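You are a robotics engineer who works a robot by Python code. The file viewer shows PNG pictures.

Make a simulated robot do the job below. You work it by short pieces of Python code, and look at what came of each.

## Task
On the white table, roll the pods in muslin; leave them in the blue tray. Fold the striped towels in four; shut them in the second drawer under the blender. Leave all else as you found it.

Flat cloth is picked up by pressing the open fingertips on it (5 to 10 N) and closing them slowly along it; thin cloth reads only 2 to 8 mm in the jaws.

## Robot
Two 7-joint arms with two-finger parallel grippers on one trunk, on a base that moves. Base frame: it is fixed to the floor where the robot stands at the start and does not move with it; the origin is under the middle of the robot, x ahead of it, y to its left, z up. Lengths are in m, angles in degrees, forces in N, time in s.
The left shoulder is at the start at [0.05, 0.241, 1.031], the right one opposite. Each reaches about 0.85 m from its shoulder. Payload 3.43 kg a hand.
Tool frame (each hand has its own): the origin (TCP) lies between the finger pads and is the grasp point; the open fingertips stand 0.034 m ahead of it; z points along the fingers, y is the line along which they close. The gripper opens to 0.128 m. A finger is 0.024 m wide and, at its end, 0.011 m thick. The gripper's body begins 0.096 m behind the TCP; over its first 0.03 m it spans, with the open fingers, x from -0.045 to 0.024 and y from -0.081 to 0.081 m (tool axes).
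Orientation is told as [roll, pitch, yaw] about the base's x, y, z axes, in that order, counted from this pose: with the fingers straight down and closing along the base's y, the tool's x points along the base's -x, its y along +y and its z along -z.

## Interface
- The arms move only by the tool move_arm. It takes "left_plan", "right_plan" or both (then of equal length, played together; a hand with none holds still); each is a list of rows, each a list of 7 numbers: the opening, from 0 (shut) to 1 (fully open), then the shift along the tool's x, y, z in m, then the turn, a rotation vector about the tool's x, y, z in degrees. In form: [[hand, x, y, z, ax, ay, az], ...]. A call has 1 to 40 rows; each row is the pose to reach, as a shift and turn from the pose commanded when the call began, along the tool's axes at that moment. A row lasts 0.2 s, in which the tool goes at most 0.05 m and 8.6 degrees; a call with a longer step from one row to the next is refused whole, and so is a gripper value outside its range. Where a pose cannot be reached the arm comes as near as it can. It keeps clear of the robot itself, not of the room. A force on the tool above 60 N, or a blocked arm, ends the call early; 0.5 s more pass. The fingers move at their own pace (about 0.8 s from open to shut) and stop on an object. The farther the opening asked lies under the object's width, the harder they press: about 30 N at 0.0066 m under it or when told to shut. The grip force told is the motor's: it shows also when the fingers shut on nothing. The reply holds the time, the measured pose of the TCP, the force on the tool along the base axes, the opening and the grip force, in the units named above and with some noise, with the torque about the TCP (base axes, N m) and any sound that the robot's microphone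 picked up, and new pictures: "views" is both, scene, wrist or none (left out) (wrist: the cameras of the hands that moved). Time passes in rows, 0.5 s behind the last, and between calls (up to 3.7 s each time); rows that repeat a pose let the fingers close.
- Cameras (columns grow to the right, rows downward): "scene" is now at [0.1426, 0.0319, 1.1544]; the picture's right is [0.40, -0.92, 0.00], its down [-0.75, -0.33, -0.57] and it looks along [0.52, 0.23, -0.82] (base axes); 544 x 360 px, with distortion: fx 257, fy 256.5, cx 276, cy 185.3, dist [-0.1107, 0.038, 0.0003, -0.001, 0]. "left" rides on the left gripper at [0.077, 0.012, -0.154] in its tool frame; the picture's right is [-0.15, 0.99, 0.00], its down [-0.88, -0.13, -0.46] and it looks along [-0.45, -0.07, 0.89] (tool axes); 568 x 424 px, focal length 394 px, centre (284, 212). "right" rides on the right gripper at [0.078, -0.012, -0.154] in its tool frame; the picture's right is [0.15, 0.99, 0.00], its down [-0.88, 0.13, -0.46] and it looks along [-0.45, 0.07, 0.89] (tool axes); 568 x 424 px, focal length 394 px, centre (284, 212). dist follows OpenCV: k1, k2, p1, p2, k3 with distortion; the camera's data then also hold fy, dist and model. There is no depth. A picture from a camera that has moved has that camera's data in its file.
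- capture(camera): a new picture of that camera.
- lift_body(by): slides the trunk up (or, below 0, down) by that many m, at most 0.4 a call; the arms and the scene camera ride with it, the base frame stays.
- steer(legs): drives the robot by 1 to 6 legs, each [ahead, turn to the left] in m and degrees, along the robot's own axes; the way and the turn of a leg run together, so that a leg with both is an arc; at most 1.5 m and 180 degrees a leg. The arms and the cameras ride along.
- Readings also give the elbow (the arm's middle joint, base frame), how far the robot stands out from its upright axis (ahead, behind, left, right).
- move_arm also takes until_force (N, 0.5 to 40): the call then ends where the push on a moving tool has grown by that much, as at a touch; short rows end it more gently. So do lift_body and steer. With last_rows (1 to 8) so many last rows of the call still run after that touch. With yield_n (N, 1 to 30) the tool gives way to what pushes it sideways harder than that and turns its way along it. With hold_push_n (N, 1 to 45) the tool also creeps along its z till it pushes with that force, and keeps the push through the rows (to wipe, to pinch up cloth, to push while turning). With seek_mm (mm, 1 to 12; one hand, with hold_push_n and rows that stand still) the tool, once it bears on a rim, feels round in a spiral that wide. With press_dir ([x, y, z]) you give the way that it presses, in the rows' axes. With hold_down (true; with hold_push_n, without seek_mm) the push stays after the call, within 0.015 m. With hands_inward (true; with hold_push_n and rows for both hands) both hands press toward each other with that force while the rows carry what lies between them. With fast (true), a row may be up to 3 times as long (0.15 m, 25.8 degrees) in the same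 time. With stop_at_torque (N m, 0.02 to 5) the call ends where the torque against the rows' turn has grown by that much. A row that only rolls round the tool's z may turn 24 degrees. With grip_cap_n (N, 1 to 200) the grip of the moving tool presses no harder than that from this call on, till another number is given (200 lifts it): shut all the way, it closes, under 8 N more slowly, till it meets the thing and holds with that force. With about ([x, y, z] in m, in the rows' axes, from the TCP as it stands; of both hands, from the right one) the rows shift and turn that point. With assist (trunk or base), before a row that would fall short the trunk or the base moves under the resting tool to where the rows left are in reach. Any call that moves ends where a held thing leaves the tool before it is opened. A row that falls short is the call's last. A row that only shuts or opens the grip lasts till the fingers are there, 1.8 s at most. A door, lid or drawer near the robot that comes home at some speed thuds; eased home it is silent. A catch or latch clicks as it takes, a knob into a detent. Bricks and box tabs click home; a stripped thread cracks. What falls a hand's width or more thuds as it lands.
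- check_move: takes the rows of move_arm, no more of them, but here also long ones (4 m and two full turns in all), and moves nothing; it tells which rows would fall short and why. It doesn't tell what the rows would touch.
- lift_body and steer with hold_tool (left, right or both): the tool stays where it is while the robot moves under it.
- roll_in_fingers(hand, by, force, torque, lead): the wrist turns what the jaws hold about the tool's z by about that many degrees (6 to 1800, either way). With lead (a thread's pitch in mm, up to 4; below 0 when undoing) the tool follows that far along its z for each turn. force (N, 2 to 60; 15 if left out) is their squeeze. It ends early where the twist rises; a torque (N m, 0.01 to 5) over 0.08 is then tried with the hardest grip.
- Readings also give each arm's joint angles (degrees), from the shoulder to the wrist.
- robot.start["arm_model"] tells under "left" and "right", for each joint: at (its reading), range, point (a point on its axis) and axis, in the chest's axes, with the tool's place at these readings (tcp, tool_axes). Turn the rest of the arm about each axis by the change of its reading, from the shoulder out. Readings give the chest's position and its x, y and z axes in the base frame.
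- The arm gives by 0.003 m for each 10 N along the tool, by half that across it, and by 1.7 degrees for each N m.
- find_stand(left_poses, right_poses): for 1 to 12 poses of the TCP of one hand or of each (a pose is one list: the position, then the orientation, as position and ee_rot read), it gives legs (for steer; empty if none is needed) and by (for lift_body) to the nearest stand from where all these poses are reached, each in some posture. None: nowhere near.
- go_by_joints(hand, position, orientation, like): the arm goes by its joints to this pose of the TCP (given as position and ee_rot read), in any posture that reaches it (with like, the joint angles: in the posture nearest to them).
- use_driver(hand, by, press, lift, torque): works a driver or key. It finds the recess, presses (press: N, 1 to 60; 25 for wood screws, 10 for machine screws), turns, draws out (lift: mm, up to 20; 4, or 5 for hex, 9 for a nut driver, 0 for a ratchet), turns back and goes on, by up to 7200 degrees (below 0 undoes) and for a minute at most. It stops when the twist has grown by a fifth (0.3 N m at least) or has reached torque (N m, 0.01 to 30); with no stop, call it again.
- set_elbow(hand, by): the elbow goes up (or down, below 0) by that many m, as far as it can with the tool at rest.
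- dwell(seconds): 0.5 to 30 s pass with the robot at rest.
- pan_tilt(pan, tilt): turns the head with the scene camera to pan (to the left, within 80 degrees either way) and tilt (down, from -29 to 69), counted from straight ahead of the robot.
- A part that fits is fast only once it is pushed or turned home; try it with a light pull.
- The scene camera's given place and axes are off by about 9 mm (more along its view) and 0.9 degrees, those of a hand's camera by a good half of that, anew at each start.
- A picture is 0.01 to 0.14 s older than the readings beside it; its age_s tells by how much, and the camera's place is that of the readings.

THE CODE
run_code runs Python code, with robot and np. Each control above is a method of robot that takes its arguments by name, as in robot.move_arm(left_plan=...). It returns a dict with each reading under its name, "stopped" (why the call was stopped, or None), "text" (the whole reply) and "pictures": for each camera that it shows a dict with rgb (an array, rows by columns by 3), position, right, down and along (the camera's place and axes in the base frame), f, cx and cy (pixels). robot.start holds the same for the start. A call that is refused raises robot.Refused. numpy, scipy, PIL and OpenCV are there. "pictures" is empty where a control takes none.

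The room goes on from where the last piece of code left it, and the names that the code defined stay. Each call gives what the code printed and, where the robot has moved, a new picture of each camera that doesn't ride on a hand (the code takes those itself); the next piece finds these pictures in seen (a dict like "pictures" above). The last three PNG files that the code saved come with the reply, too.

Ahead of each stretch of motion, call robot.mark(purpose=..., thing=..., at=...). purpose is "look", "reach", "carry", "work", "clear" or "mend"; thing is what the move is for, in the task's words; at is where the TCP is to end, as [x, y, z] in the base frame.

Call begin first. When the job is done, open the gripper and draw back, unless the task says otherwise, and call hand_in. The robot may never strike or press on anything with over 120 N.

Request:
begin()

```text
The code runs in /workdir/runs/start0.
t: 0.0
left_position: [0.3236, 0.3003, 0.8172]
left_ee_rot: [0.0, -0.2, 0.1]
left_contact_force: [0.0, 0.0, 0.0]
left_moment: [0.0, 0.0, 0.0]
left_width: 0.128
left_grasp_force: 0.0
left_joint angles: [-24.2, 121.8, 18.7, 133.0, 106.4, -64.4, 51.3]
left_elbow: [0.136, 0.501, 1.177]
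right_position: [0.4381, -0.0434, 0.7773]
right_ee_rot: [0.0, 0.0, 0.0]
right_contact_force: [0.0, 0.0, 0.0]
right_moment: [0.0, 0.0, 0.0]
right_width: 0.128
right_grasp_force: 0.0
right_joint angles: [86.2, 20.3, -88.5, 96.5, -93.5, 90.6, -103.8]
right_elbow: [0.347, -0.33, 1.011]
trunk travel left (down, up): [-0.202, 0.199]
robot x, y, heading: [0.0035, 0.0024, -0.0]
stands out: [0.48, 0.28, 0.58, 0.38]
chest position: [-0.0, -0.0, 1.0308]
chest axes: [[1.0, 0.0, 0.0], [0.0, 1.0, 0.0], [0.0, 0.0, 1.0]]
head pan, tilt: [23.7, 55.2]
at 0 s; pictures: scene
```

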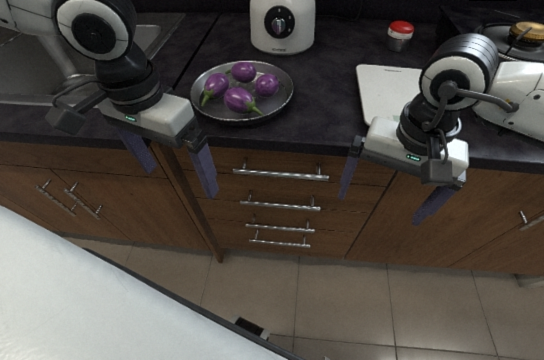

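```python
import numpy as np, json
from PIL import Image
print(robot.start.keys())
for k,v in robot.start.items():
    if k not in('pictures',): print(k, v)
p=robot.start['pictures']['scene']
print({k:v for k,v in p.items() if k!='rgb'})
print([m for m in dir(robot) if not m.startswith('_')])
def save(p,name,s=2):
    im=Image.fromarray(p['rgb'].astype(np.uint8))
    im=im.resize((im.width*s,im.height*s),Image.LANCZOS); im.save(name)
save(p,'s0.png')
```

```text
dict_keys(['stopped', 'text', 't', 'left_position', 'left_ee_rot', 'left_contact_force', 'left_moment', 'left_width', 'left_grasp_force', 'left_joint angles', 'left_elbow', 'right_position', 'right_ee_rot', 'right_contact_force', 'right_moment', 'right_width', 'right_grasp_force', 'right_joint angles', 'right_elbow', 'trunk travel left (down, up)', 'robot x, y, heading', 'stands out', 'chest position', 'chest axes', 'head pan, tilt', 'pictures', 'arm_model'])
stopped None
text t: 0.0
left_position: [0.3236, 0.3003, 0.8172]
left_ee_rot: [0.0, -0.2, 0.1]
left_contact_force: [0.0, 0.0, 0.0]
left_moment: [0.0, 0.0, 0.0]
left_width: 0.128
left_grasp_force: 0.0
left_joint angles: [-24.2, 121.8, 18.7, 133.0, 106.4, -64.4, 51.3]
left_elbow: [0.136, 0.501, 1.177]
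right_position: [0.4381, -0.0434, 0.7773]
right_ee_rot: [0.0, 0.0, 0.0]
right_contact_force: [0.0, 0.0, 0.0]
right_moment: [0.0, 0.0, 0.0]
right_width: 0.128
right_grasp_force: 0.0
right_joint angles: [86.2, 20.3, -88.5, 96.5, -93.5, 90.6, -103.8]
right_elbow: [0.347, -0.33, 1.011]
trunk travel left (down, up): [-0.202, 0.199]
robot x, y, heading: [0.0035, 0.0024, -0.0]
stands out: [0.48, 0.28, 0.58, 0.38]
chest position: [-0.0, -0.0, 1.0308]
chest axes: [[1.0, 0.0, 0.0], [0.0, 1.0, 0.0], [0.0, 0.0, 1.0]]
head pan, tilt: [23.7, 55.2]
t 0.0
left_position [0.3236, 0.3003, 0.8172]
left_ee_rot [0.0, -0.2, 0.1]
left_contact_force [0.0, 0.0, 0.0]
left_moment [0.0, 0.0, 0.0]
left_width 0.128
left_grasp_force 0.0
left_joint angles [-24.2, 121.8, 18.7, 133.0, 106.4, -64.4, 51.3]
left_elbow [0.136, 0.501, 1.177]
right_position [0.4381, -0.0434, 0.7773]
right_ee_rot [0.0, 0.0, 0.0]
right_contact_force [0.0, 0.0, 0.0]
right_moment [0.0, 0.0, 0.0]
right_width 0.128
right_grasp_force 0.0
right_joint angles [86.2, 20.3, -88.5, 96.5, -93.5, 90.6, -103.8]
right_elbow [0.347, -0.33, 1.011]
trunk travel left (down, up) [-0.202, 0.199]
robot x, y, heading [0.0035, 0.0024, -0.0]
stands out [0.48, 0.28, 0.58, 0.38]
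chest position [-0.0, -0.0, 1.0308]
chest axes [[1.0, 0.0, 0.0], [0.0, 1.0, 0.0], [0.0, 0.0, 1.0]]
head pan, tilt [23.7, 55.2]
arm_model {'left': {'at': [-24.18, 121.77, 18.71, 133.02, 106.35, -64.43, 51.34], 'range': [[-66.0, 170.0], [-23.0, 147.0], [-147.0, 147.0], [2.0, 144.0], [-164.0, 164.0], [-115.0, 115.0], [-172.0, 172.0]], 'point': [[0.05, 0.1768, 0.0], [0.05, 0.2412, 0.0], [0.0701, 0.3202, 0.0447], [0.1364, 0.5013, 0.1461], [0.2072, 0.4439, 0.11], [0.3227, 0.3004, 0.0224], [0.3229, 0.3004, -0.0326]], 'axis': [[0.0, -1.0, 0.0], [0.9123, 0.0, -0.4096], [-0.2157, -0.8501, -0.4804], [-0.0372, 0.4987, -0.8659], [-0.5663, 0.7035, 0.4295], [-0.7796, -0.6263, -0.0021], [-0.0032, 0.0006, 1.0]], 'slides': [False, False, False, False, False, False, False], 'tcp': [0.3235, 0.3003, -0.2136], 'tool_axes': [[-1.0, -0.0019, -0.0032], [-0.0019, 1.0, -0.0006], [0.0032, -0.0006, -1.0]]}, 'right': {'at': [86.17, 20.29, -88.49, 96.55, -93.55, 90.61, -103.84], 'range': [[-66.0, 170.0], [-23.0, 147.0], [-147.0, 147.0], [2.0, 144.0], [-164.0, 164.0], [-115.0, 115.0], [-172.0, 172.0]], 'point': [[0.05, -0.1767, 0.0], [0.05, -0.2411, 0.0], [0.137, -0.2734, -0.0058], [0.3471, -0.3299, -0.0193], [0.3894, -0.2414, -0.0196], [0.4381, -0.0434, -0.0175], [0.4381, -0.0434, -0.0725]], 'axis': [[0.0, -1.0, 0.0], [-0.0667, 0.0, -0.9978], [0.9358, -0.3468, -0.0626], [0.0576, -0.0248, 0.998], [0.2387, 0.971, 0.0104], [-0.9711, 0.2387, -0.0001], [0.0, -0.0004, -1.0]], 'slides': [False, False, False, False, False, False, False], 'tcp': [0.4381, -0.0434, -0.2535], 'tool_axes': [[-1.0, -0.0005, 0.0], [-0.0005, 1.0, -0.0004], [0.0, -0.0004, -1.0]]}}
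{'position': array([0.1426, 0.0319, 1.1544]), 'right': array([ 0.402 , -0.9156,  0.    ]), 'down': array([-0.7515, -0.33  , -0.5712]), 'along': array([ 0.523 ,  0.2296, -0.8208]), 'f': 257.0, 'cx': 276.0, 'cy': 185.3, 'fy': 256.5, 'dist': array([-0.1107,  0.038 ,  0.0003, -0.001 ,  0.    ]), 'model': 'radial', 'age_s': 0.021}
['Refused', 'start']
at 0 s; pictures: s0.png
```

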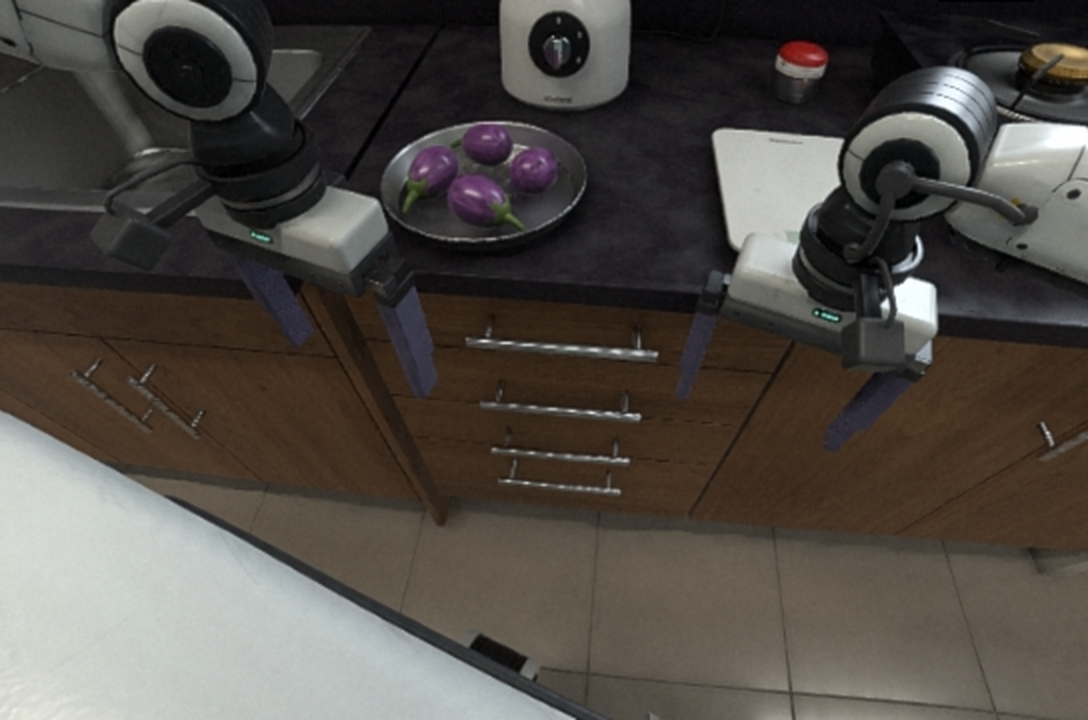

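```python
robot.mark(purpose="look", thing="white table", at=[0.4381,-0.0434,0.7773])
P={}
r=robot.pan_tilt(pan=-75,tilt=30); P['a']=r['pictures']['scene']; save(P['a'],'a.png')
r=robot.pan_tilt(pan=0,tilt=25); P['b']=r['pictures']['scene']; save(P['b'],'b.png')
r=robot.pan_tilt(pan=78,tilt=30); P['c']=r['pictures']['scene']; save(P['c'],'c.png')
print(r['text'])
```

```text
t: 5.9
left_position: [0.3236, 0.3003, 0.8172]
left_ee_rot: [0.0, -0.2, 0.1]
left_contact_force: [0.0, 0.0, 0.0]
left_moment: [0.0, 0.0, 0.0]
left_width: 0.128
left_grasp_force: 0.1
left_joint angles: [-24.2, 121.8, 18.7, 133.0, 106.3, -64.4, 51.3]
left_elbow: [0.136, 0.501, 1.177]
right_position: [0.4381, -0.0434, 0.7773]
right_ee_rot: [0.0, 0.0, 0.0]
right_contact_force: [-0.1, 0.1, -0.1]
right_moment: [-0.02, -0.02, 0.01]
right_width: 0.128
right_grasp_force: 0.1
right_joint angles: [86.2, 20.3, -88.5, 96.5, -93.6, 90.6, -103.8]
right_elbow: [0.347, -0.33, 1.011]
trunk travel left (down, up): [-0.202, 0.199]
robot x, y, heading: [0.0035, 0.0024, -0.0]
stands out: [0.48, 0.28, 0.58, 0.38]
chest position: [-0.0, -0.0, 1.0308]
chest axes: [[1.0, 0.0, 0.0], [0.0, 1.0, 0.0], [0.0, 0.0, 1.0]]
head pan, tilt: [78.0, 29.9]
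at 6 s; pictures: scene, a.png, b.png, c.png
```

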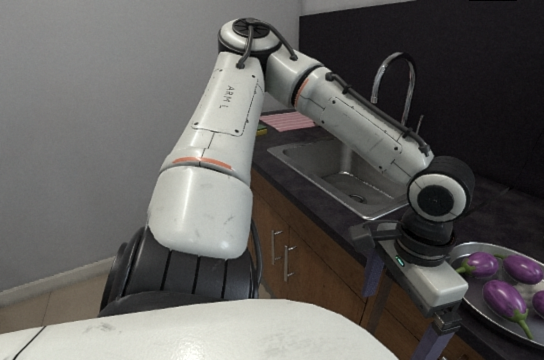

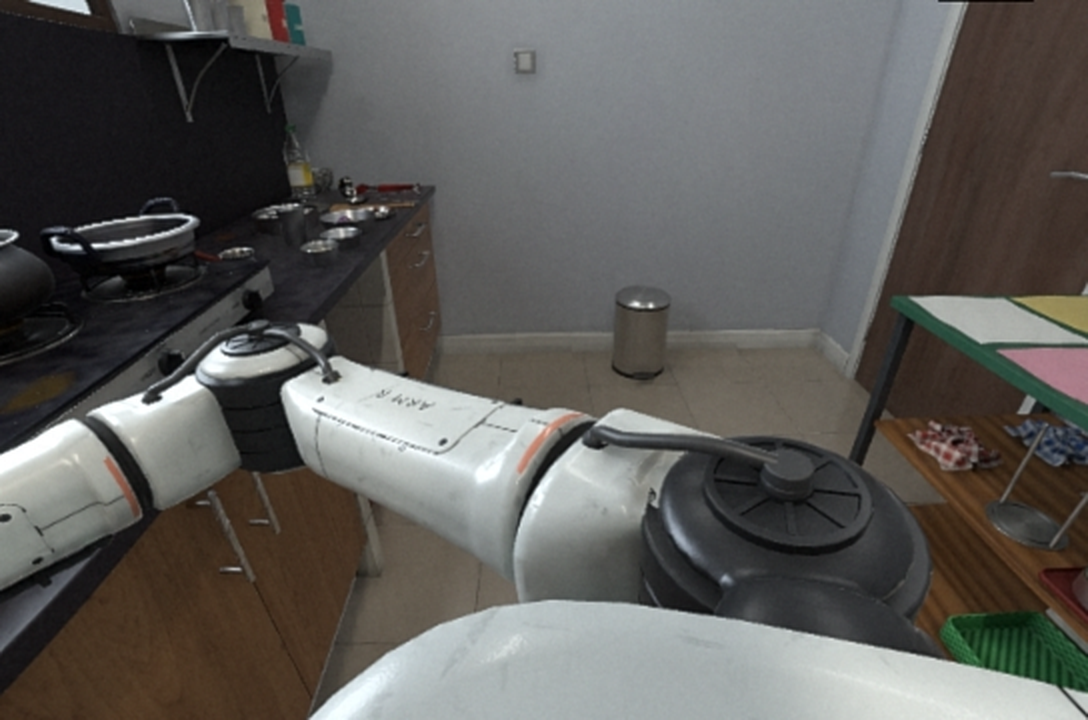

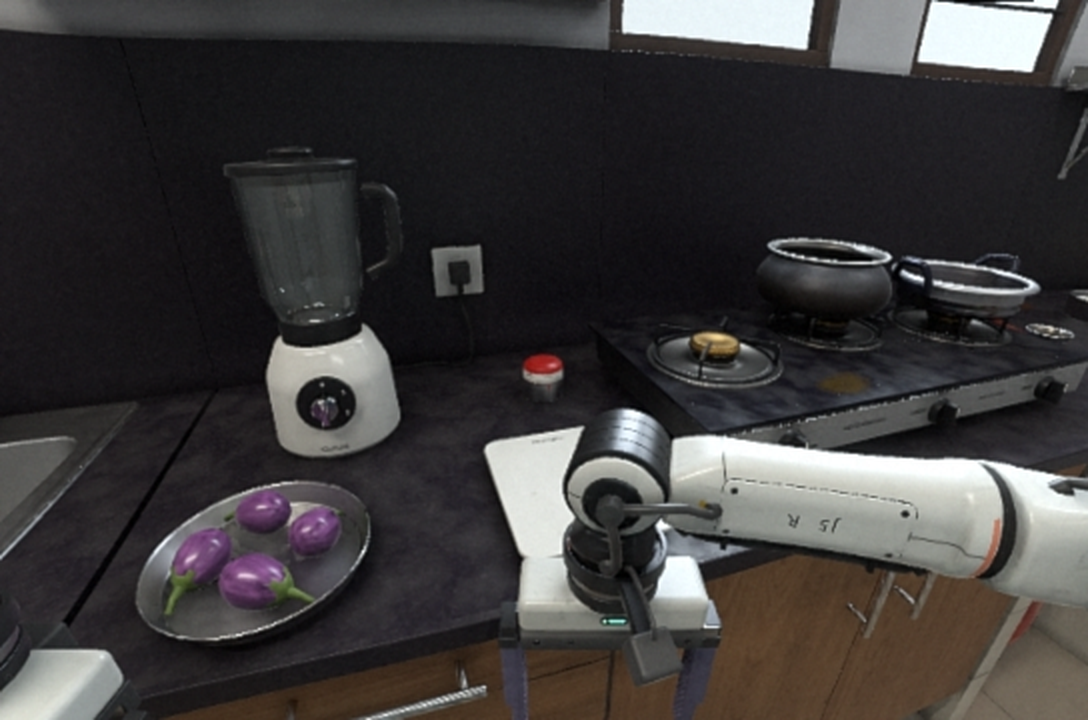

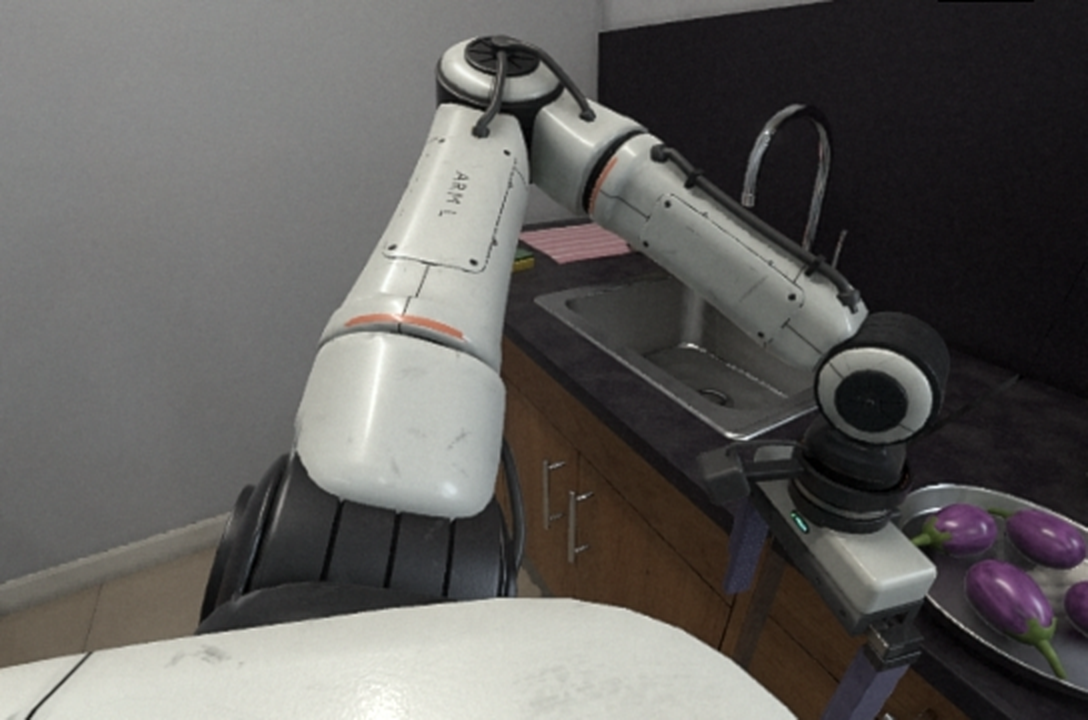

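```python
import cv2
from scipy.spatial.transform import Rotation as Rot
P['s0']=robot.start['pictures']['scene']
def Kd(p):
    K=np.array([[p['f'],0,p['cx']],[0,p.get('fy',p['f']),p['cy']],[0,0,1.]])
    d=np.array(p['dist']) if 'dist' in p and p['dist'] is not None else np.zeros(5)
    return K,d
def ray(p,u,v):
    K,d=Kd(p)
    n=cv2.undistortPointsIter(np.array([[[u,v]]],float),K,d,None,None,(3,50,1e-9))[0,0]
    w=np.array(p['right'])*n[0]+np.array(p['down'])*n[1]+np.array(p['along'])
    return np.array(p['position']),w/np.linalg.norm(w)
def onz(p,u,v,z):
    o,w=ray(p,u,v); return o+w*(z-o[2])/w[2]
def proj(p,X):
    K,d=Kd(p); X=np.atleast_2d(np.array(X,float))-np.array(p['position'])
    c=np.stack([X@np.array(p['right']),X@np.array(p['down']),X@np.array(p['along'])],1)
    return cv2.projectPoints(c,np.zeros(3),np.zeros(3),K,d)[0][:,0]
def tri(obs):
    A=np.zeros((3,3));b=np.zeros(3)
    for p,u,v in obs:
        o,w=ray(p,u,v);M=np.eye(3)-np.outer(w,w);A+=M;b+=M@o
    X=np.linalg.solve(A,b)
    return X,[np.linalg.norm(np.cross(X-ray(p,u,v)[0],ray(p,u,v)[1])) for p,u,v in obs]
np.set_printoptions(precision=4,suppress=True)
s=P['s0']
for uv in [(440,524),(692,517),(900,535),(600,513),(120,465)]:
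    print(uv,onz(s,uv[0]/2,uv[1]/2,0), onz(s,uv[0]/2,uv[1]/2,0.1))
for z in (0.7,0.75,0.8,0.85):
    print(z,[onz(s,uv[0]/2,uv[1]/2,z) for uv in [(0,262),(450,277),(700,294),(1080,322)]])
a=P['a']
for uv in [(640,378),(445,352),(820,350),(855,378),(370,575)]:
    print(uv,onz(a,uv[0]/2,uv[1]/2,0))
for z in (0.3,0.5,0.7,0.8):
    print(z,[onz(a,uv[0]/2,uv[1]/2,z) for uv in [(895,298),(1085,400),(880,422),(1088,620)]])
c=P['c']
for uv in [(0,610),(220,535)]:
    print(uv,onz(c,uv[0]/2,uv[1]/2,0))
for k in P: print(k,P[k]['position'])
```

```text
(440, 524) [ 0.3822  0.4172 -0.    ] [0.3614 0.3838 0.1   ]
(692, 517) [ 0.6297 -0.1086  0.    ] [ 0.5875 -0.0965  0.1   ]
(900, 535) [ 0.7759 -0.582   0.    ] [ 0.7211 -0.5289  0.1   ]
(600, 513) [0.555  0.0916 0.    ] [0.5192 0.0864 0.1   ]
(120, 465) [0.1607 1.2525 0.    ] [0.1591 1.1468 0.1   ]
0.7 [array([0.293 , 0.9357, 0.7   ]), array([0.5113, 0.3324, 0.7   ]), array([0.609 , 0.0396, 0.7   ]), array([ 0.7696, -0.4224,  0.7   ])]
0.75 [array([0.2764, 0.8362, 0.75  ]), array([0.4708, 0.2993, 0.75  ]), array([0.5577, 0.0388, 0.75  ]), array([ 0.7006, -0.3724,  0.75  ])]
0.8 [array([0.2599, 0.7368, 0.8   ]), array([0.4302, 0.2663, 0.8   ]), array([0.5064, 0.0379, 0.8   ]), array([ 0.6316, -0.3224,  0.8   ])]
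0.85 [array([0.2433, 0.6373, 0.85  ]), array([0.3896, 0.2332, 0.85  ]), array([0.455 , 0.0371, 0.85  ]), array([ 0.5626, -0.2724,  0.85  ])]
(640, 378) [ 0.2302 -2.1308  0.    ]
(445, 352) [ 1.196  -2.1319  0.    ]
(820, 350) [-0.6453 -2.657   0.    ]
(855, 378) [-0.7602 -2.396   0.    ]
(370, 575) [ 0.8273 -0.8553  0.    ]
0.3 [array([-0.9449, -2.7209,  0.3   ]), array([-1.3146, -1.8731,  0.3   ]), array([-0.559 , -1.5488,  0.3   ]), array([-0.7828, -0.9155,  0.3   ])]
0.5 [array([-0.7121, -2.1346,  0.5   ]), array([-0.9992, -1.4763,  0.5   ]), array([-0.4125, -1.2245,  0.5   ]), array([-0.5863, -0.7327,  0.5   ])]
0.7 [array([-0.4793, -1.5482,  0.7   ]), array([-0.6838, -1.0795,  0.7   ]), array([-0.266 , -0.9002,  0.7   ]), array([-0.3898, -0.55  ,  0.7   ])]
0.8 [array([-0.363 , -1.2551,  0.8   ]), array([-0.5261, -0.8811,  0.8   ]), array([-0.1928, -0.738 ,  0.8   ]), array([-0.2915, -0.4586,  0.8   ])]
(0, 610) [-1.1959  1.1754  0.    ]
(220, 535) [-0.6928  1.3459  0.    ]
a [ 0.0964 -0.098   1.1947]
b [ 0.1737 -0.0001  1.2036]
c [0.0912 0.0994 1.195 ]
s0 [0.1426 0.0319 1.1544]
at 6 s; pictures: none, as the robot has not moved
```

```python
robot.mark(purpose="look", thing="white table", at=[-0.18,0.40,0.9])
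r=robot.lift_body(by=0.12)
r=robot.steer(legs=[[0,130]])
print(r['text'])
P['d']=r['pictures']['scene']; save(P['d'],'d.png')
```

```text
t: 13.6
left_position: [-0.4362, 0.0675, 0.9374]
left_ee_rot: [0.0, -0.2, 128.5]
left_contact_force: [-1.2, -0.1, 0.6]
left_moment: [0.06, -0.43, -0.08]
left_width: 0.128
left_grasp_force: 0.1
left_joint angles: [-23.9, 121.9, 18.5, 133.0, 106.6, -64.4, 51.2]
left_elbow: [-0.477, -0.204, 1.297]
right_position: [-0.2376, 0.3707, 0.8969]
right_ee_rot: [0.0, 0.0, 128.4]
right_contact_force: [0.0, 2.6, -1.1]
right_moment: [-0.53, -0.07, 0.1]
right_width: 0.128
right_grasp_force: 0.1
right_joint angles: [86.3, 20.3, -88.6, 96.5, -93.4, 90.5, -103.8]
right_elbow: [0.043, 0.477, 1.131]
trunk travel left (down, up): [-0.321, 0.08]
robot x, y, heading: [0.0002, 0.0034, 128.4]
stands out: [0.48, 0.28, 0.58, 0.38]
chest position: [0.0, 0.0, 1.15]
chest axes: [[-0.6202, 0.7844, 0.0], [-0.7844, -0.6202, 0.0], [0.0, 0.0, 1.0]]
head pan, tilt: [78.0, 29.9]
at 14 s; pictures: scene, d.png
```

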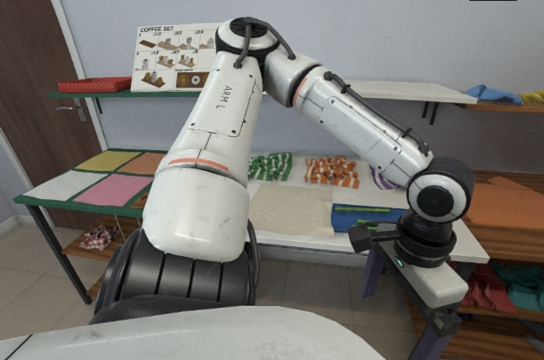

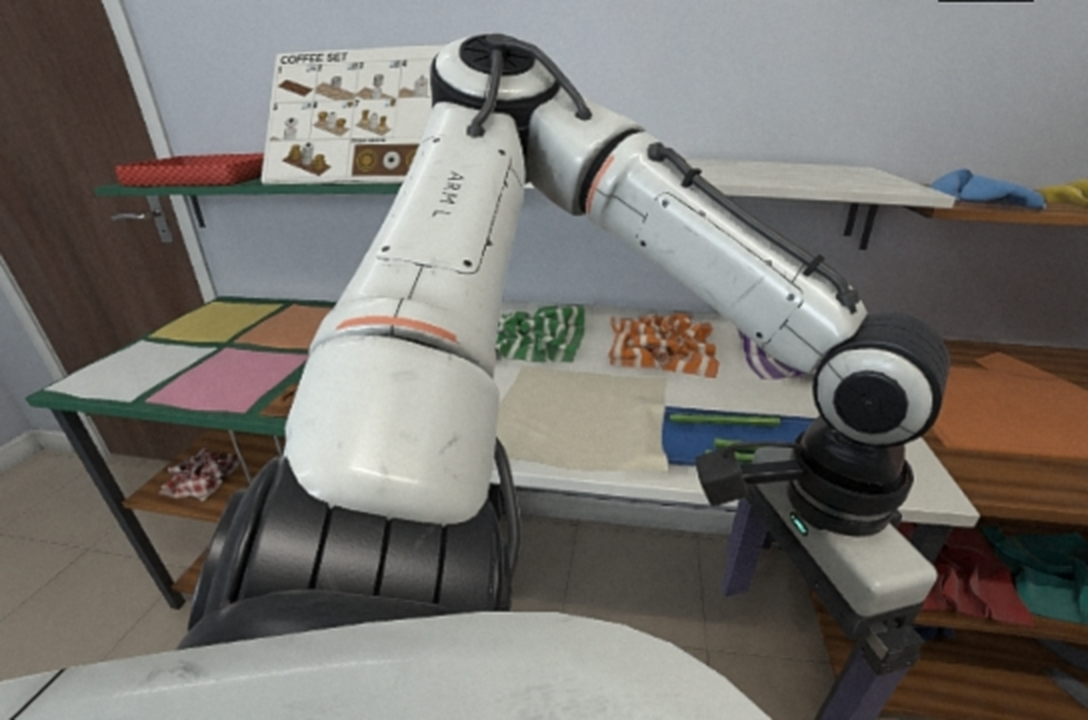

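```python
d=P['d']
print(d['position'])
for z in (0.7,0.75,0.8):
    print(z,[onz(d,uv[0]/2,uv[1]/2,z) for uv in [(975,518),(500,472),(30,398)]])
r=robot.steer(legs=[[0,71.5]])
r=robot.pan_tilt(pan=0,tilt=35)
print(r['text'])
P['e']=r['pictures']['scene']; save(P['e'],'e.png')
```

```text
[-0.1344  0.0099  1.3141]
0.7 [array([-0.9616,  0.3925,  0.7   ]), array([-0.7231, -0.3853,  0.7   ]), array([-0.4303, -1.5083,  0.7   ])]
0.75 [array([-0.8942,  0.3613,  0.75  ]), array([-0.6752, -0.3531,  0.75  ]), array([-0.4062, -1.3847,  0.75  ])]
0.8 [array([-0.8269,  0.3302,  0.8   ]), array([-0.6272, -0.3209,  0.8   ]), array([-0.3821, -1.2611,  0.8   ])]
t: 19.0
left_position: [-0.1981, -0.3943, 0.9374]
left_ee_rot: [0.0, -0.2, -159.4]
left_contact_force: [-0.3, -1.6, -0.3]
left_moment: [0.47, -0.08, -0.08]
left_width: 0.128
left_grasp_force: 0.0
left_joint angles: [-23.9, 121.9, 18.6, 133.0, 106.6, -64.4, 51.2]
left_elbow: [0.048, -0.517, 1.297]
right_position: [-0.4258, -0.1123, 0.8968]
right_ee_rot: [0.0, 0.0, -159.5]
right_contact_force: [-1.3, 1.0, -1.5]
right_moment: [-0.07, -0.21, 0.02]
right_width: 0.128
right_grasp_force: 0.1
right_joint angles: [86.3, 20.3, -88.6, 96.5, -93.4, 90.5, -103.9]
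right_elbow: [-0.441, 0.188, 1.131]
trunk travel left (down, up): [-0.321, 0.08]
robot x, y, heading: [0.0014, 0.0035, -159.4]
stands out: [0.48, 0.28, 0.58, 0.38]
chest position: [0.0, 0.0, 1.15]
chest axes: [[-0.937, -0.3495, 0.0], [0.3495, -0.937, 0.0], [0.0, 0.0, 1.0]]
head pan, tilt: [0.0, 34.9]
at 19 s; pictures: scene, e.png
```

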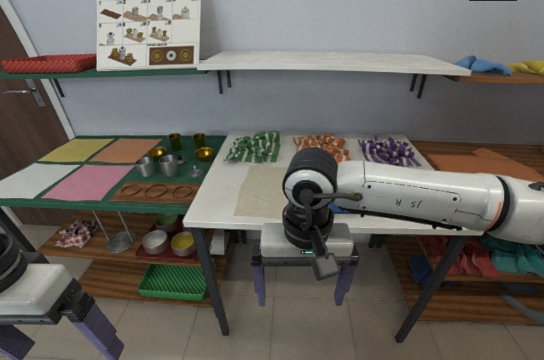

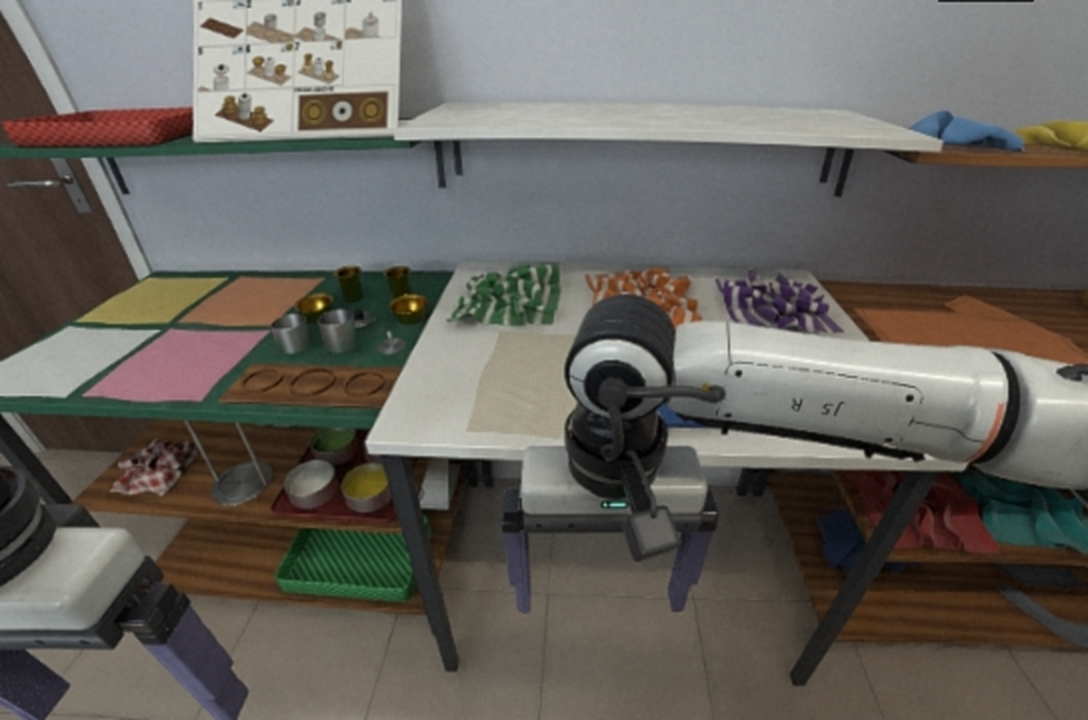

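```python
e=P['e']
print(e['position'],e['along'])
H=np.radians(200.6)
def Rz(a): return np.array([[np.cos(a),-np.sin(a),0],[np.sin(a),np.cos(a),0],[0,0,1]])
RW=Rz(H)
def toW(X): return (np.array(X)@RW)
def toB(X): return (np.array(X)@RW.T)
for uv in [(450,669),(798,684)]:
    print('leg',toW(onz(e,uv[0]/2,uv[1]/2,0)))
for z in (0.7,0.75,0.8):
    print(z,[toW(onz(e,uv[0]/2,uv[1]/2,z)) for uv in [(367,443),(960,463),(458,265),(812,270),(395,457)]])
    print('   ',[toW(onz(d,uv[0]/2,uv[1]/2,z)) for uv in [(975,515),(500,472)]])
for z in (1.1,1.15,1.2):
    print(z,[toW(onz(e,uv[0]/2,uv[1]/2,z)) for uv in [(397,127),(940,141),(447,103),(845,109)]])
def crop(p,box,name,s=4):
    im=Image.fromarray(p['rgb'].astype(np.uint8)).crop(box)
    im=im.resize((im.width*s,im.height*s),Image.BICUBIC); im.save(name)
crop(d,(240,140,440,260),'d1.png',6)
crop(e,(200,110,460,240),'e1.png',5)
crop(c,(230,90,350,160),'c1.png',8)
```

```text
[-0.1579 -0.0589  1.3054] [-0.768  -0.2871 -0.5725]
leg [0.748  0.2501 0.    ]
leg [ 0.6979 -0.6031  0.    ]
0.7 [array([0.8165, 0.319 , 0.7   ]), array([ 0.756 , -0.7052,  0.7   ]), array([1.5815, 0.2744, 0.7   ]), array([ 1.5618, -0.7823,  0.7   ]), array([0.7829, 0.2613, 0.7   ])]
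    [array([ 0.7692, -0.71  ,  0.7   ]), array([0.8124, 0.1062, 0.7   ])]
0.75 [array([0.763 , 0.2926, 0.75  ]), array([ 0.7075, -0.647 ,  0.75  ]), array([1.4648, 0.2517, 0.75  ]), array([ 1.4468, -0.7177,  0.75  ]), array([0.7321, 0.2396, 0.75  ])]
    [array([ 0.7165, -0.6568,  0.75  ]), array([0.7562, 0.093 , 0.75  ])]
0.8 [array([0.7095, 0.2662, 0.8   ]), array([ 0.659 , -0.5888,  0.8   ]), array([1.3481, 0.229 , 0.8   ]), array([ 1.3317, -0.6531,  0.8   ]), array([0.6814, 0.218 , 0.8   ])]
    [array([ 0.6638, -0.6036,  0.8   ]), array([0.7   , 0.0797, 0.8   ])]
1.1 [array([1.5003, 0.3737, 1.1   ]), array([ 1.4349, -0.9436,  1.1   ]), array([1.9492, 0.329 , 1.1   ]), array([ 1.9737, -0.9725,  1.1   ])]
1.15 [array([1.1761, 0.2826, 1.15  ]), array([ 1.1266, -0.714 ,  1.15  ]), array([1.5157, 0.2488, 1.15  ]), array([ 1.5343, -0.7359,  1.15  ])]
1.2 [array([0.8519, 0.1916, 1.2   ]), array([ 0.8184, -0.4844,  1.2   ]), array([1.0823, 0.1686, 1.2   ]), array([ 1.0948, -0.4992,  1.2   ])]
at 19 s; pictures: d1.png, e1.png, c1.png
```

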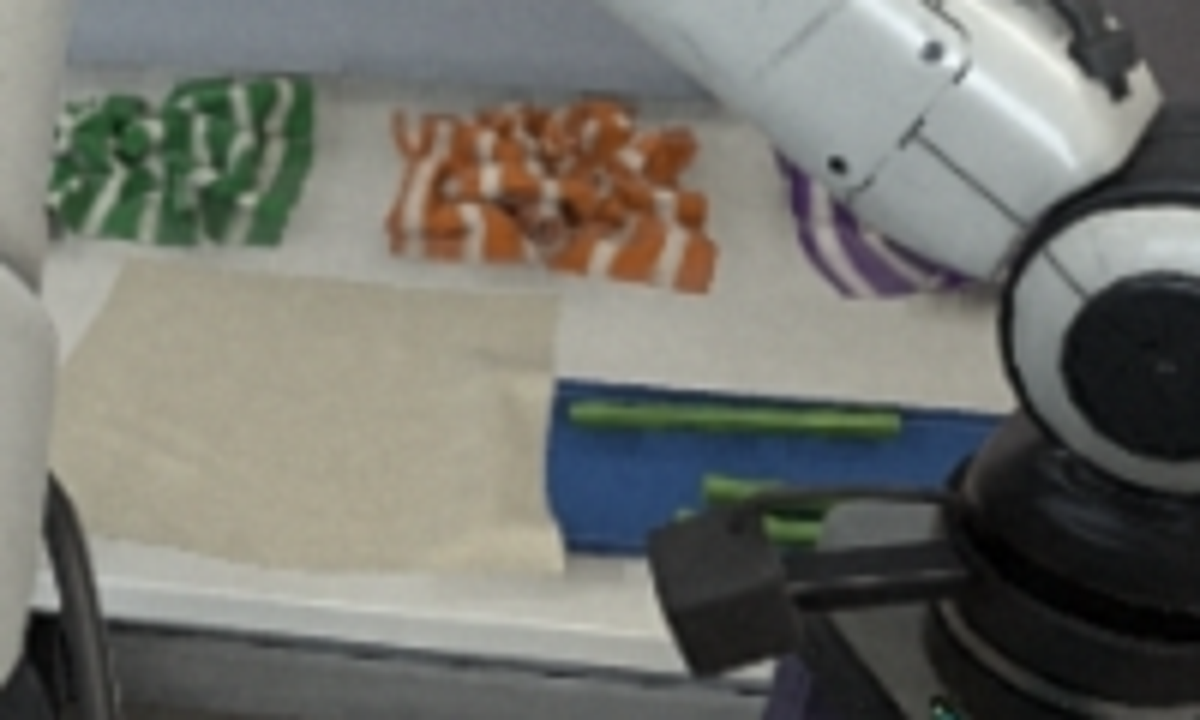

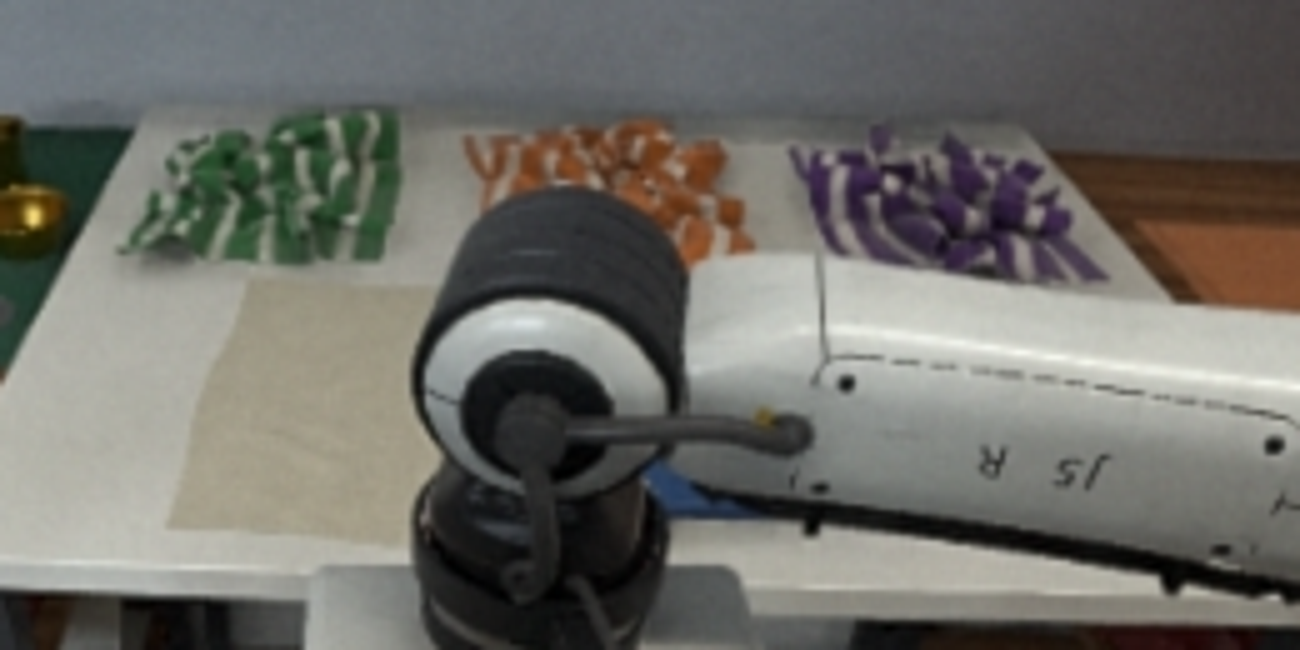

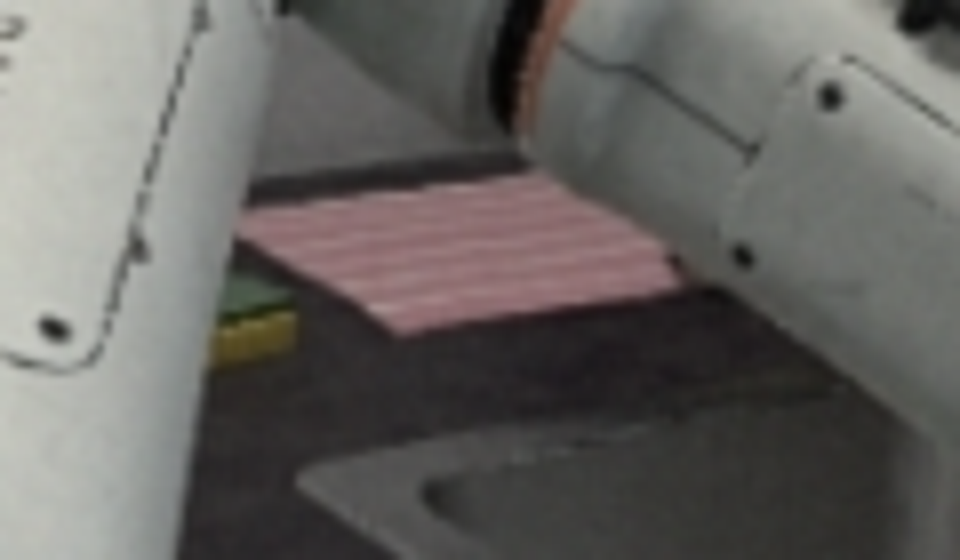

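```python
R0=np.array([[-1,0,0],[0,1,0],[0,0,-1.]])
def eul2R(e): return Rot.from_euler('xyz',e,degrees=True).as_matrix()@R0
def R2eul(R): return Rot.from_matrix(R@R0.T).as_euler('xyz',degrees=True)
ST={'r':r}
def upd(r):
    ST['r']=r; return r
def poseW(h,r=None):
    r=r or ST['r']
    return toW(r[h+'_position']), RW.T@eul2R(r[h+'_ee_rot'])
def ori(yaw=0,pitch=0,roll=0):
    # in W: roll about x, then pitch about y (pitch<0: fingers point forward), then yaw
    return eul2R([roll,pitch,yaw])
AM=robot.start['arm_model']
def fk(h,q):
    m=AM[h]; T=np.eye(4); pts=[]
    for i in range(7):
        a=np.array(m['axis'][i]); a=a/np.linalg.norm(a); p=np.array(m['point'][i])
        pts.append((T@np.r_[p,1])[:3])
        R=Rot.from_rotvec(a*np.radians(q[i]-m['at'][i])).as_matrix()
        A=np.eye(4);A[:3,:3]=R;A[:3,3]=p-R@p
        T=T@A
    tcp=(T@np.r_[m['tcp'],1])[:3]
    Rt=T[:3,:3]@np.array(m['tool_axes']).T
    return tcp,Rt,np.array(pts)
def chestW(r=None):
    r=r or ST['r']
    return toW(r['chest position']), RW.T@np.array(r['chest axes']).T
for h in('left','right'):
    t,Rt,pts=fk(h,r[h+'_joint angles']); c,Rc=chestW()
    print(h,c+Rc@t,poseW(h)[0]); print(Rc@Rt-poseW(h)[1]); print(c+pts@Rc.T)
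def slerp(Ra,Rb,s):
    rv=Rot.from_matrix(Ra.T@Rb).as_rotvec(); return Ra@Rot.from_rotvec(rv*s).as_matrix()
def ang(Ra,Rb): return np.degrees(np.linalg.norm(Rot.from_matrix(Ra.T@Rb).as_rotvec()))
def rows_from(h,seq,start=None):
    p0,Ra=start if start is not None else poseW(h)
    out=[]
    for p,R,o in seq:
        out.append([float(np.clip(o,0,1))]+list(map(float,Ra.T@(np.array(p)-p0)))+list(map(float,np.degrees(Rot.from_matrix(Ra.T@R).as_rotvec()))))
    return out
def line(a,b,n):
    return [(np.array(a[0])+(np.array(b[0])-np.array(a[0]))*(i/n),slerp(a[1],b[1],i/n),a[2]+(b[2]-a[2])*i/n) for i in range(1,n+1)]
def nrows(a,b,v=0.04,w=7.5):
    return max(1,int(np.ceil(max(np.linalg.norm(np.array(a[0])-np.array(b[0]))/v,ang(a[1],b[1])/w))))
p0,Ra=poseW('right')
tgt=(np.array([0.33,-0.32,0.93]),ori(),1.0)
seq=line((p0,Ra,1.0),tgt,8)
print(robot.check_move(right_plan=rows_from('right',seq))['text'])
```

```text
left [0.3244 0.2994 0.9375] [0.3242 0.2994 0.9374]
[[-0.0001  0.0009  0.0004]
 [ 0.0009  0.0001 -0.001 ]
 [-0.0004 -0.001  -0.    ]]
[[0.0504 0.1767 1.15  ]
 [0.0506 0.2411 1.15  ]
 [0.0708 0.3199 1.195 ]
 [0.1372 0.5006 1.297 ]
 [0.208  0.4432 1.261 ]
 [0.3235 0.2996 1.1735]
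 [0.3237 0.2996 1.1185]]
right [ 0.4382 -0.0445  0.8967] [ 0.4381 -0.0447  0.8968]
[[-0.0001  0.0001 -0.0005]
 [ 0.0001  0.0001  0.0002]
 [ 0.0005  0.0002  0.    ]]
[[ 0.0496 -0.1768  1.15  ]
 [ 0.0494 -0.2412  1.15  ]
 [ 0.1363 -0.2738  1.1444]
 [ 0.3463 -0.3308  1.1313]
 [ 0.3889 -0.2425  1.1309]
 [ 0.4383 -0.0446  1.1327]
 [ 0.4383 -0.0446  1.0777]]
every row is in reach
at 19 s; pictures: scene
```

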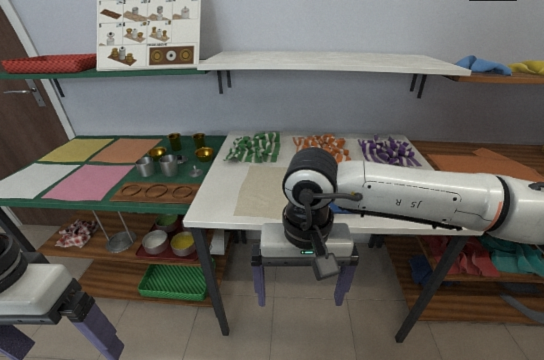

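```python
robot.mark(purpose="reach", thing="pods on the white table", at=list(toB([0.68,-0.47,0.93])))
r=upd(robot.move_arm(right_plan=rows_from('right',seq),views='scene'))
P['f']=r['pictures']['scene']; save(P['f'],'f.png')
print(r['text'])
```

```text
t: 21.1
left_position: [-0.1982, -0.3945, 0.9373]
left_ee_rot: [-0.1, -0.2, -159.4]
left_contact_force: [0.0, -1.5, -1.1]
left_moment: [0.36, 0.05, -0.02]
left_width: 0.128
left_grasp_force: 0.0
left_joint angles: [-23.9, 121.9, 18.6, 133.0, 106.6, -64.4, 51.2]
left_elbow: [0.048, -0.517, 1.297]
right_position: [-0.4207, 0.1836, 0.9305]
right_ee_rot: [0.2, -0.1, -159.4]
right_contact_force: [-2.6, -1.3, -1.0]
right_moment: [0.31, -0.45, -0.02]
right_width: 0.128
right_grasp_force: 0.0
right_joint angles: [86.1, 79.2, -82.2, 130.7, -87.9, 93.3, -128.6]
right_elbow: [-0.309, 0.463, 1.147]
right joints allow a turn about the tool's z of: [300.0, -40.0]
trunk travel left (down, up): [-0.321, 0.08]
robot x, y, heading: [0.0014, 0.0035, -159.4]
stands out: [0.38, 0.28, 0.58, 0.6]
chest position: [-0.0001, -0.0001, 1.15]
chest axes: [[-0.9369, -0.3495, -0.0002], [0.3495, -0.9369, -0.0001], [-0.0001, -0.0002, 1.0]]
head pan, tilt: [0.0, 34.9]
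at 21 s; pictures: scene, f.png
```

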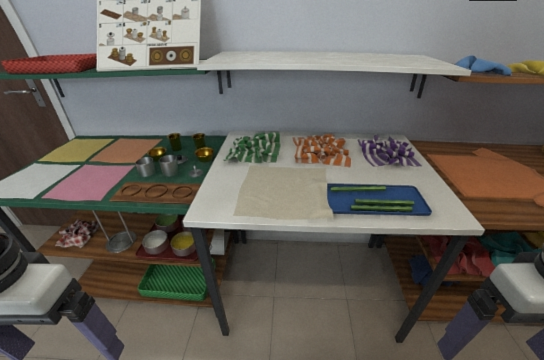

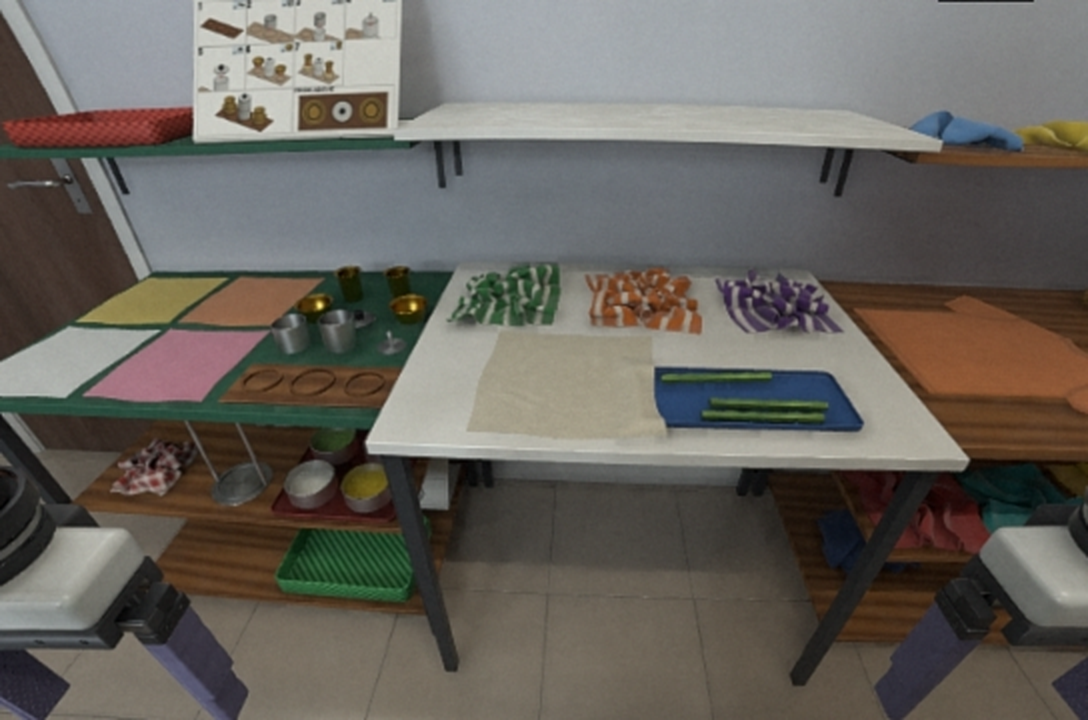

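```python
f=P['f']
def W2(p,uv,z,s=2): return toW(onz(p,uv[0]/s,uv[1]/s,z))
z=0.76
for n,l in dict(table=[(367,442),(967,459),(458,265),(812,270)],mus=[(468,430),(666,437),(652,337),(499,331)],tray=[(665,428),(863,429),(829,371),(657,367)],
   pods=[(662,378),(772,377),(710,403),(828,406),(702,415),(824,418)],green=[(448,321),(553,323),(559,264)],orange=[(588,323),(702,333),(586,273),(690,277)],purple=[(730,322),(842,332),(716,279),(815,282)]).items():
    print(n,[W2(f,uv,z)[:2].round(3).tolist() for uv in l])
crop(f,(210,115,450,230),'f1.png',5)
```

```text
table [[0.755, 0.288], [0.706, -0.653], [1.441, 0.247], [1.423, -0.705]]
mus [[0.784, 0.132], [0.766, -0.181], [1.07, -0.208], [1.094, 0.109]]
tray [[0.788, -0.183], [0.78, -0.515], [0.947, -0.532], [0.961, -0.199]]
pods [[0.926, -0.203], [0.928, -0.411], [0.852, -0.273], [0.841, -0.481], [0.82, -0.251], [0.809, -0.46]]
green [[1.138, 0.223], [1.128, -0.004], [1.445, -0.021]]
orange [[1.128, -0.079], [1.087, -0.316], [1.387, -0.09], [1.367, -0.355]]
purple [[1.134, -0.39], [1.095, -0.629], [1.356, -0.42], [1.347, -0.679]]
at 21 s; pictures: f1.png
```

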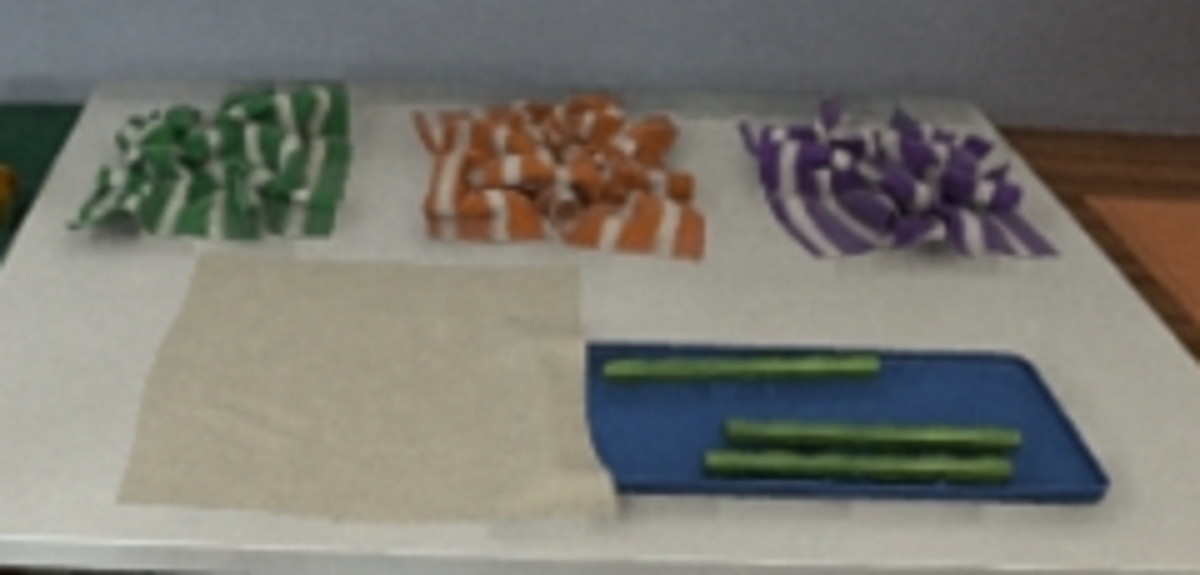

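```python
from scipy.optimize import least_squares
def basepose(r=None):
    r=r or ST['r']; x,y,h=r['robot x, y, heading']; p=toW([x,y,0]); return p[0],p[1],((h-np.degrees(H)+180)%360)-180
def simlegs(pose,legs):
    x,y,h=pose; h=np.radians(h)
    for L,t in legs:
        t=np.radians(t)
        if abs(t)<1e-6: x+=L*np.cos(h);y+=L*np.sin(h)
        else: x+=L/t*(np.sin(h+t)-np.sin(h)); y-=L/t*(np.cos(h+t)-np.cos(h))
        h+=t
    return np.array([x,y,np.degrees(h)])
def scurve(goal):
    p=basepose()
    def res(v):
        return (simlegs(p,[[v[0],v[1]],[v[0],v[2]]])-np.array(goal))*[1,1,0.01]
    v=least_squares(res,[0.2,-10,10]).x
    return [[float(v[0]),float(v[1])],[float(v[0]),float(v[2])]]
legs=scurve([0.385,-0.15,-3.0]); print(legs)
r=upd(robot.steer(legs=legs))
r=upd(robot.pan_tilt(pan=0,tilt=52))
print(r['text'],basepose())
P['g']=r['pictures']['scene']; save(P['g'],'g.png')
```

```text
[[0.2112770306222433, -40.0985539523171], [0.2112770306222433, 37.09855395233951]]
t: 26.7
left_position: [-0.6241, -0.3891, 0.9376]
left_ee_rot: [0.0, -0.2, -161.3]
left_contact_force: [0.7, -1.1, 0.4]
left_moment: [0.42, 0.35, -0.27]
left_width: 0.128
left_grasp_force: 0.2
left_joint angles: [-23.9, 122.0, 18.6, 133.0, 106.7, -64.4, 51.2]
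left_elbow: [-0.382, -0.52, 1.297]
right_position: [-0.828, 0.1955, 0.9306]
right_ee_rot: [0.0, 0.0, -161.4]
right_contact_force: [-1.5, -0.7, -0.7]
right_moment: [0.22, -0.29, 0.03]
right_width: 0.128
right_grasp_force: 0.0
right_joint angles: [86.0, 78.9, -82.1, 130.6, -87.9, 93.6, -128.3]
right_elbow: [-0.708, 0.471, 1.147]
trunk travel left (down, up): [-0.321, 0.08]
robot x, y, heading: [-0.4124, -0.0001, -161.4]
stands out: [0.38, 0.28, 0.58, 0.6]
chest position: [-0.4133, -0.0015, 1.15]
chest axes: [[-0.9478, -0.3188, 0.0], [0.3188, -0.9478, 0.0], [0.0, 0.0, 1.0]]
head pan, tilt: [0.0, 51.9] (np.float64(0.38606613670359313), np.float64(-0.145005889848525), np.float64(-2.0))
at 27 s; pictures: scene, g.png
```

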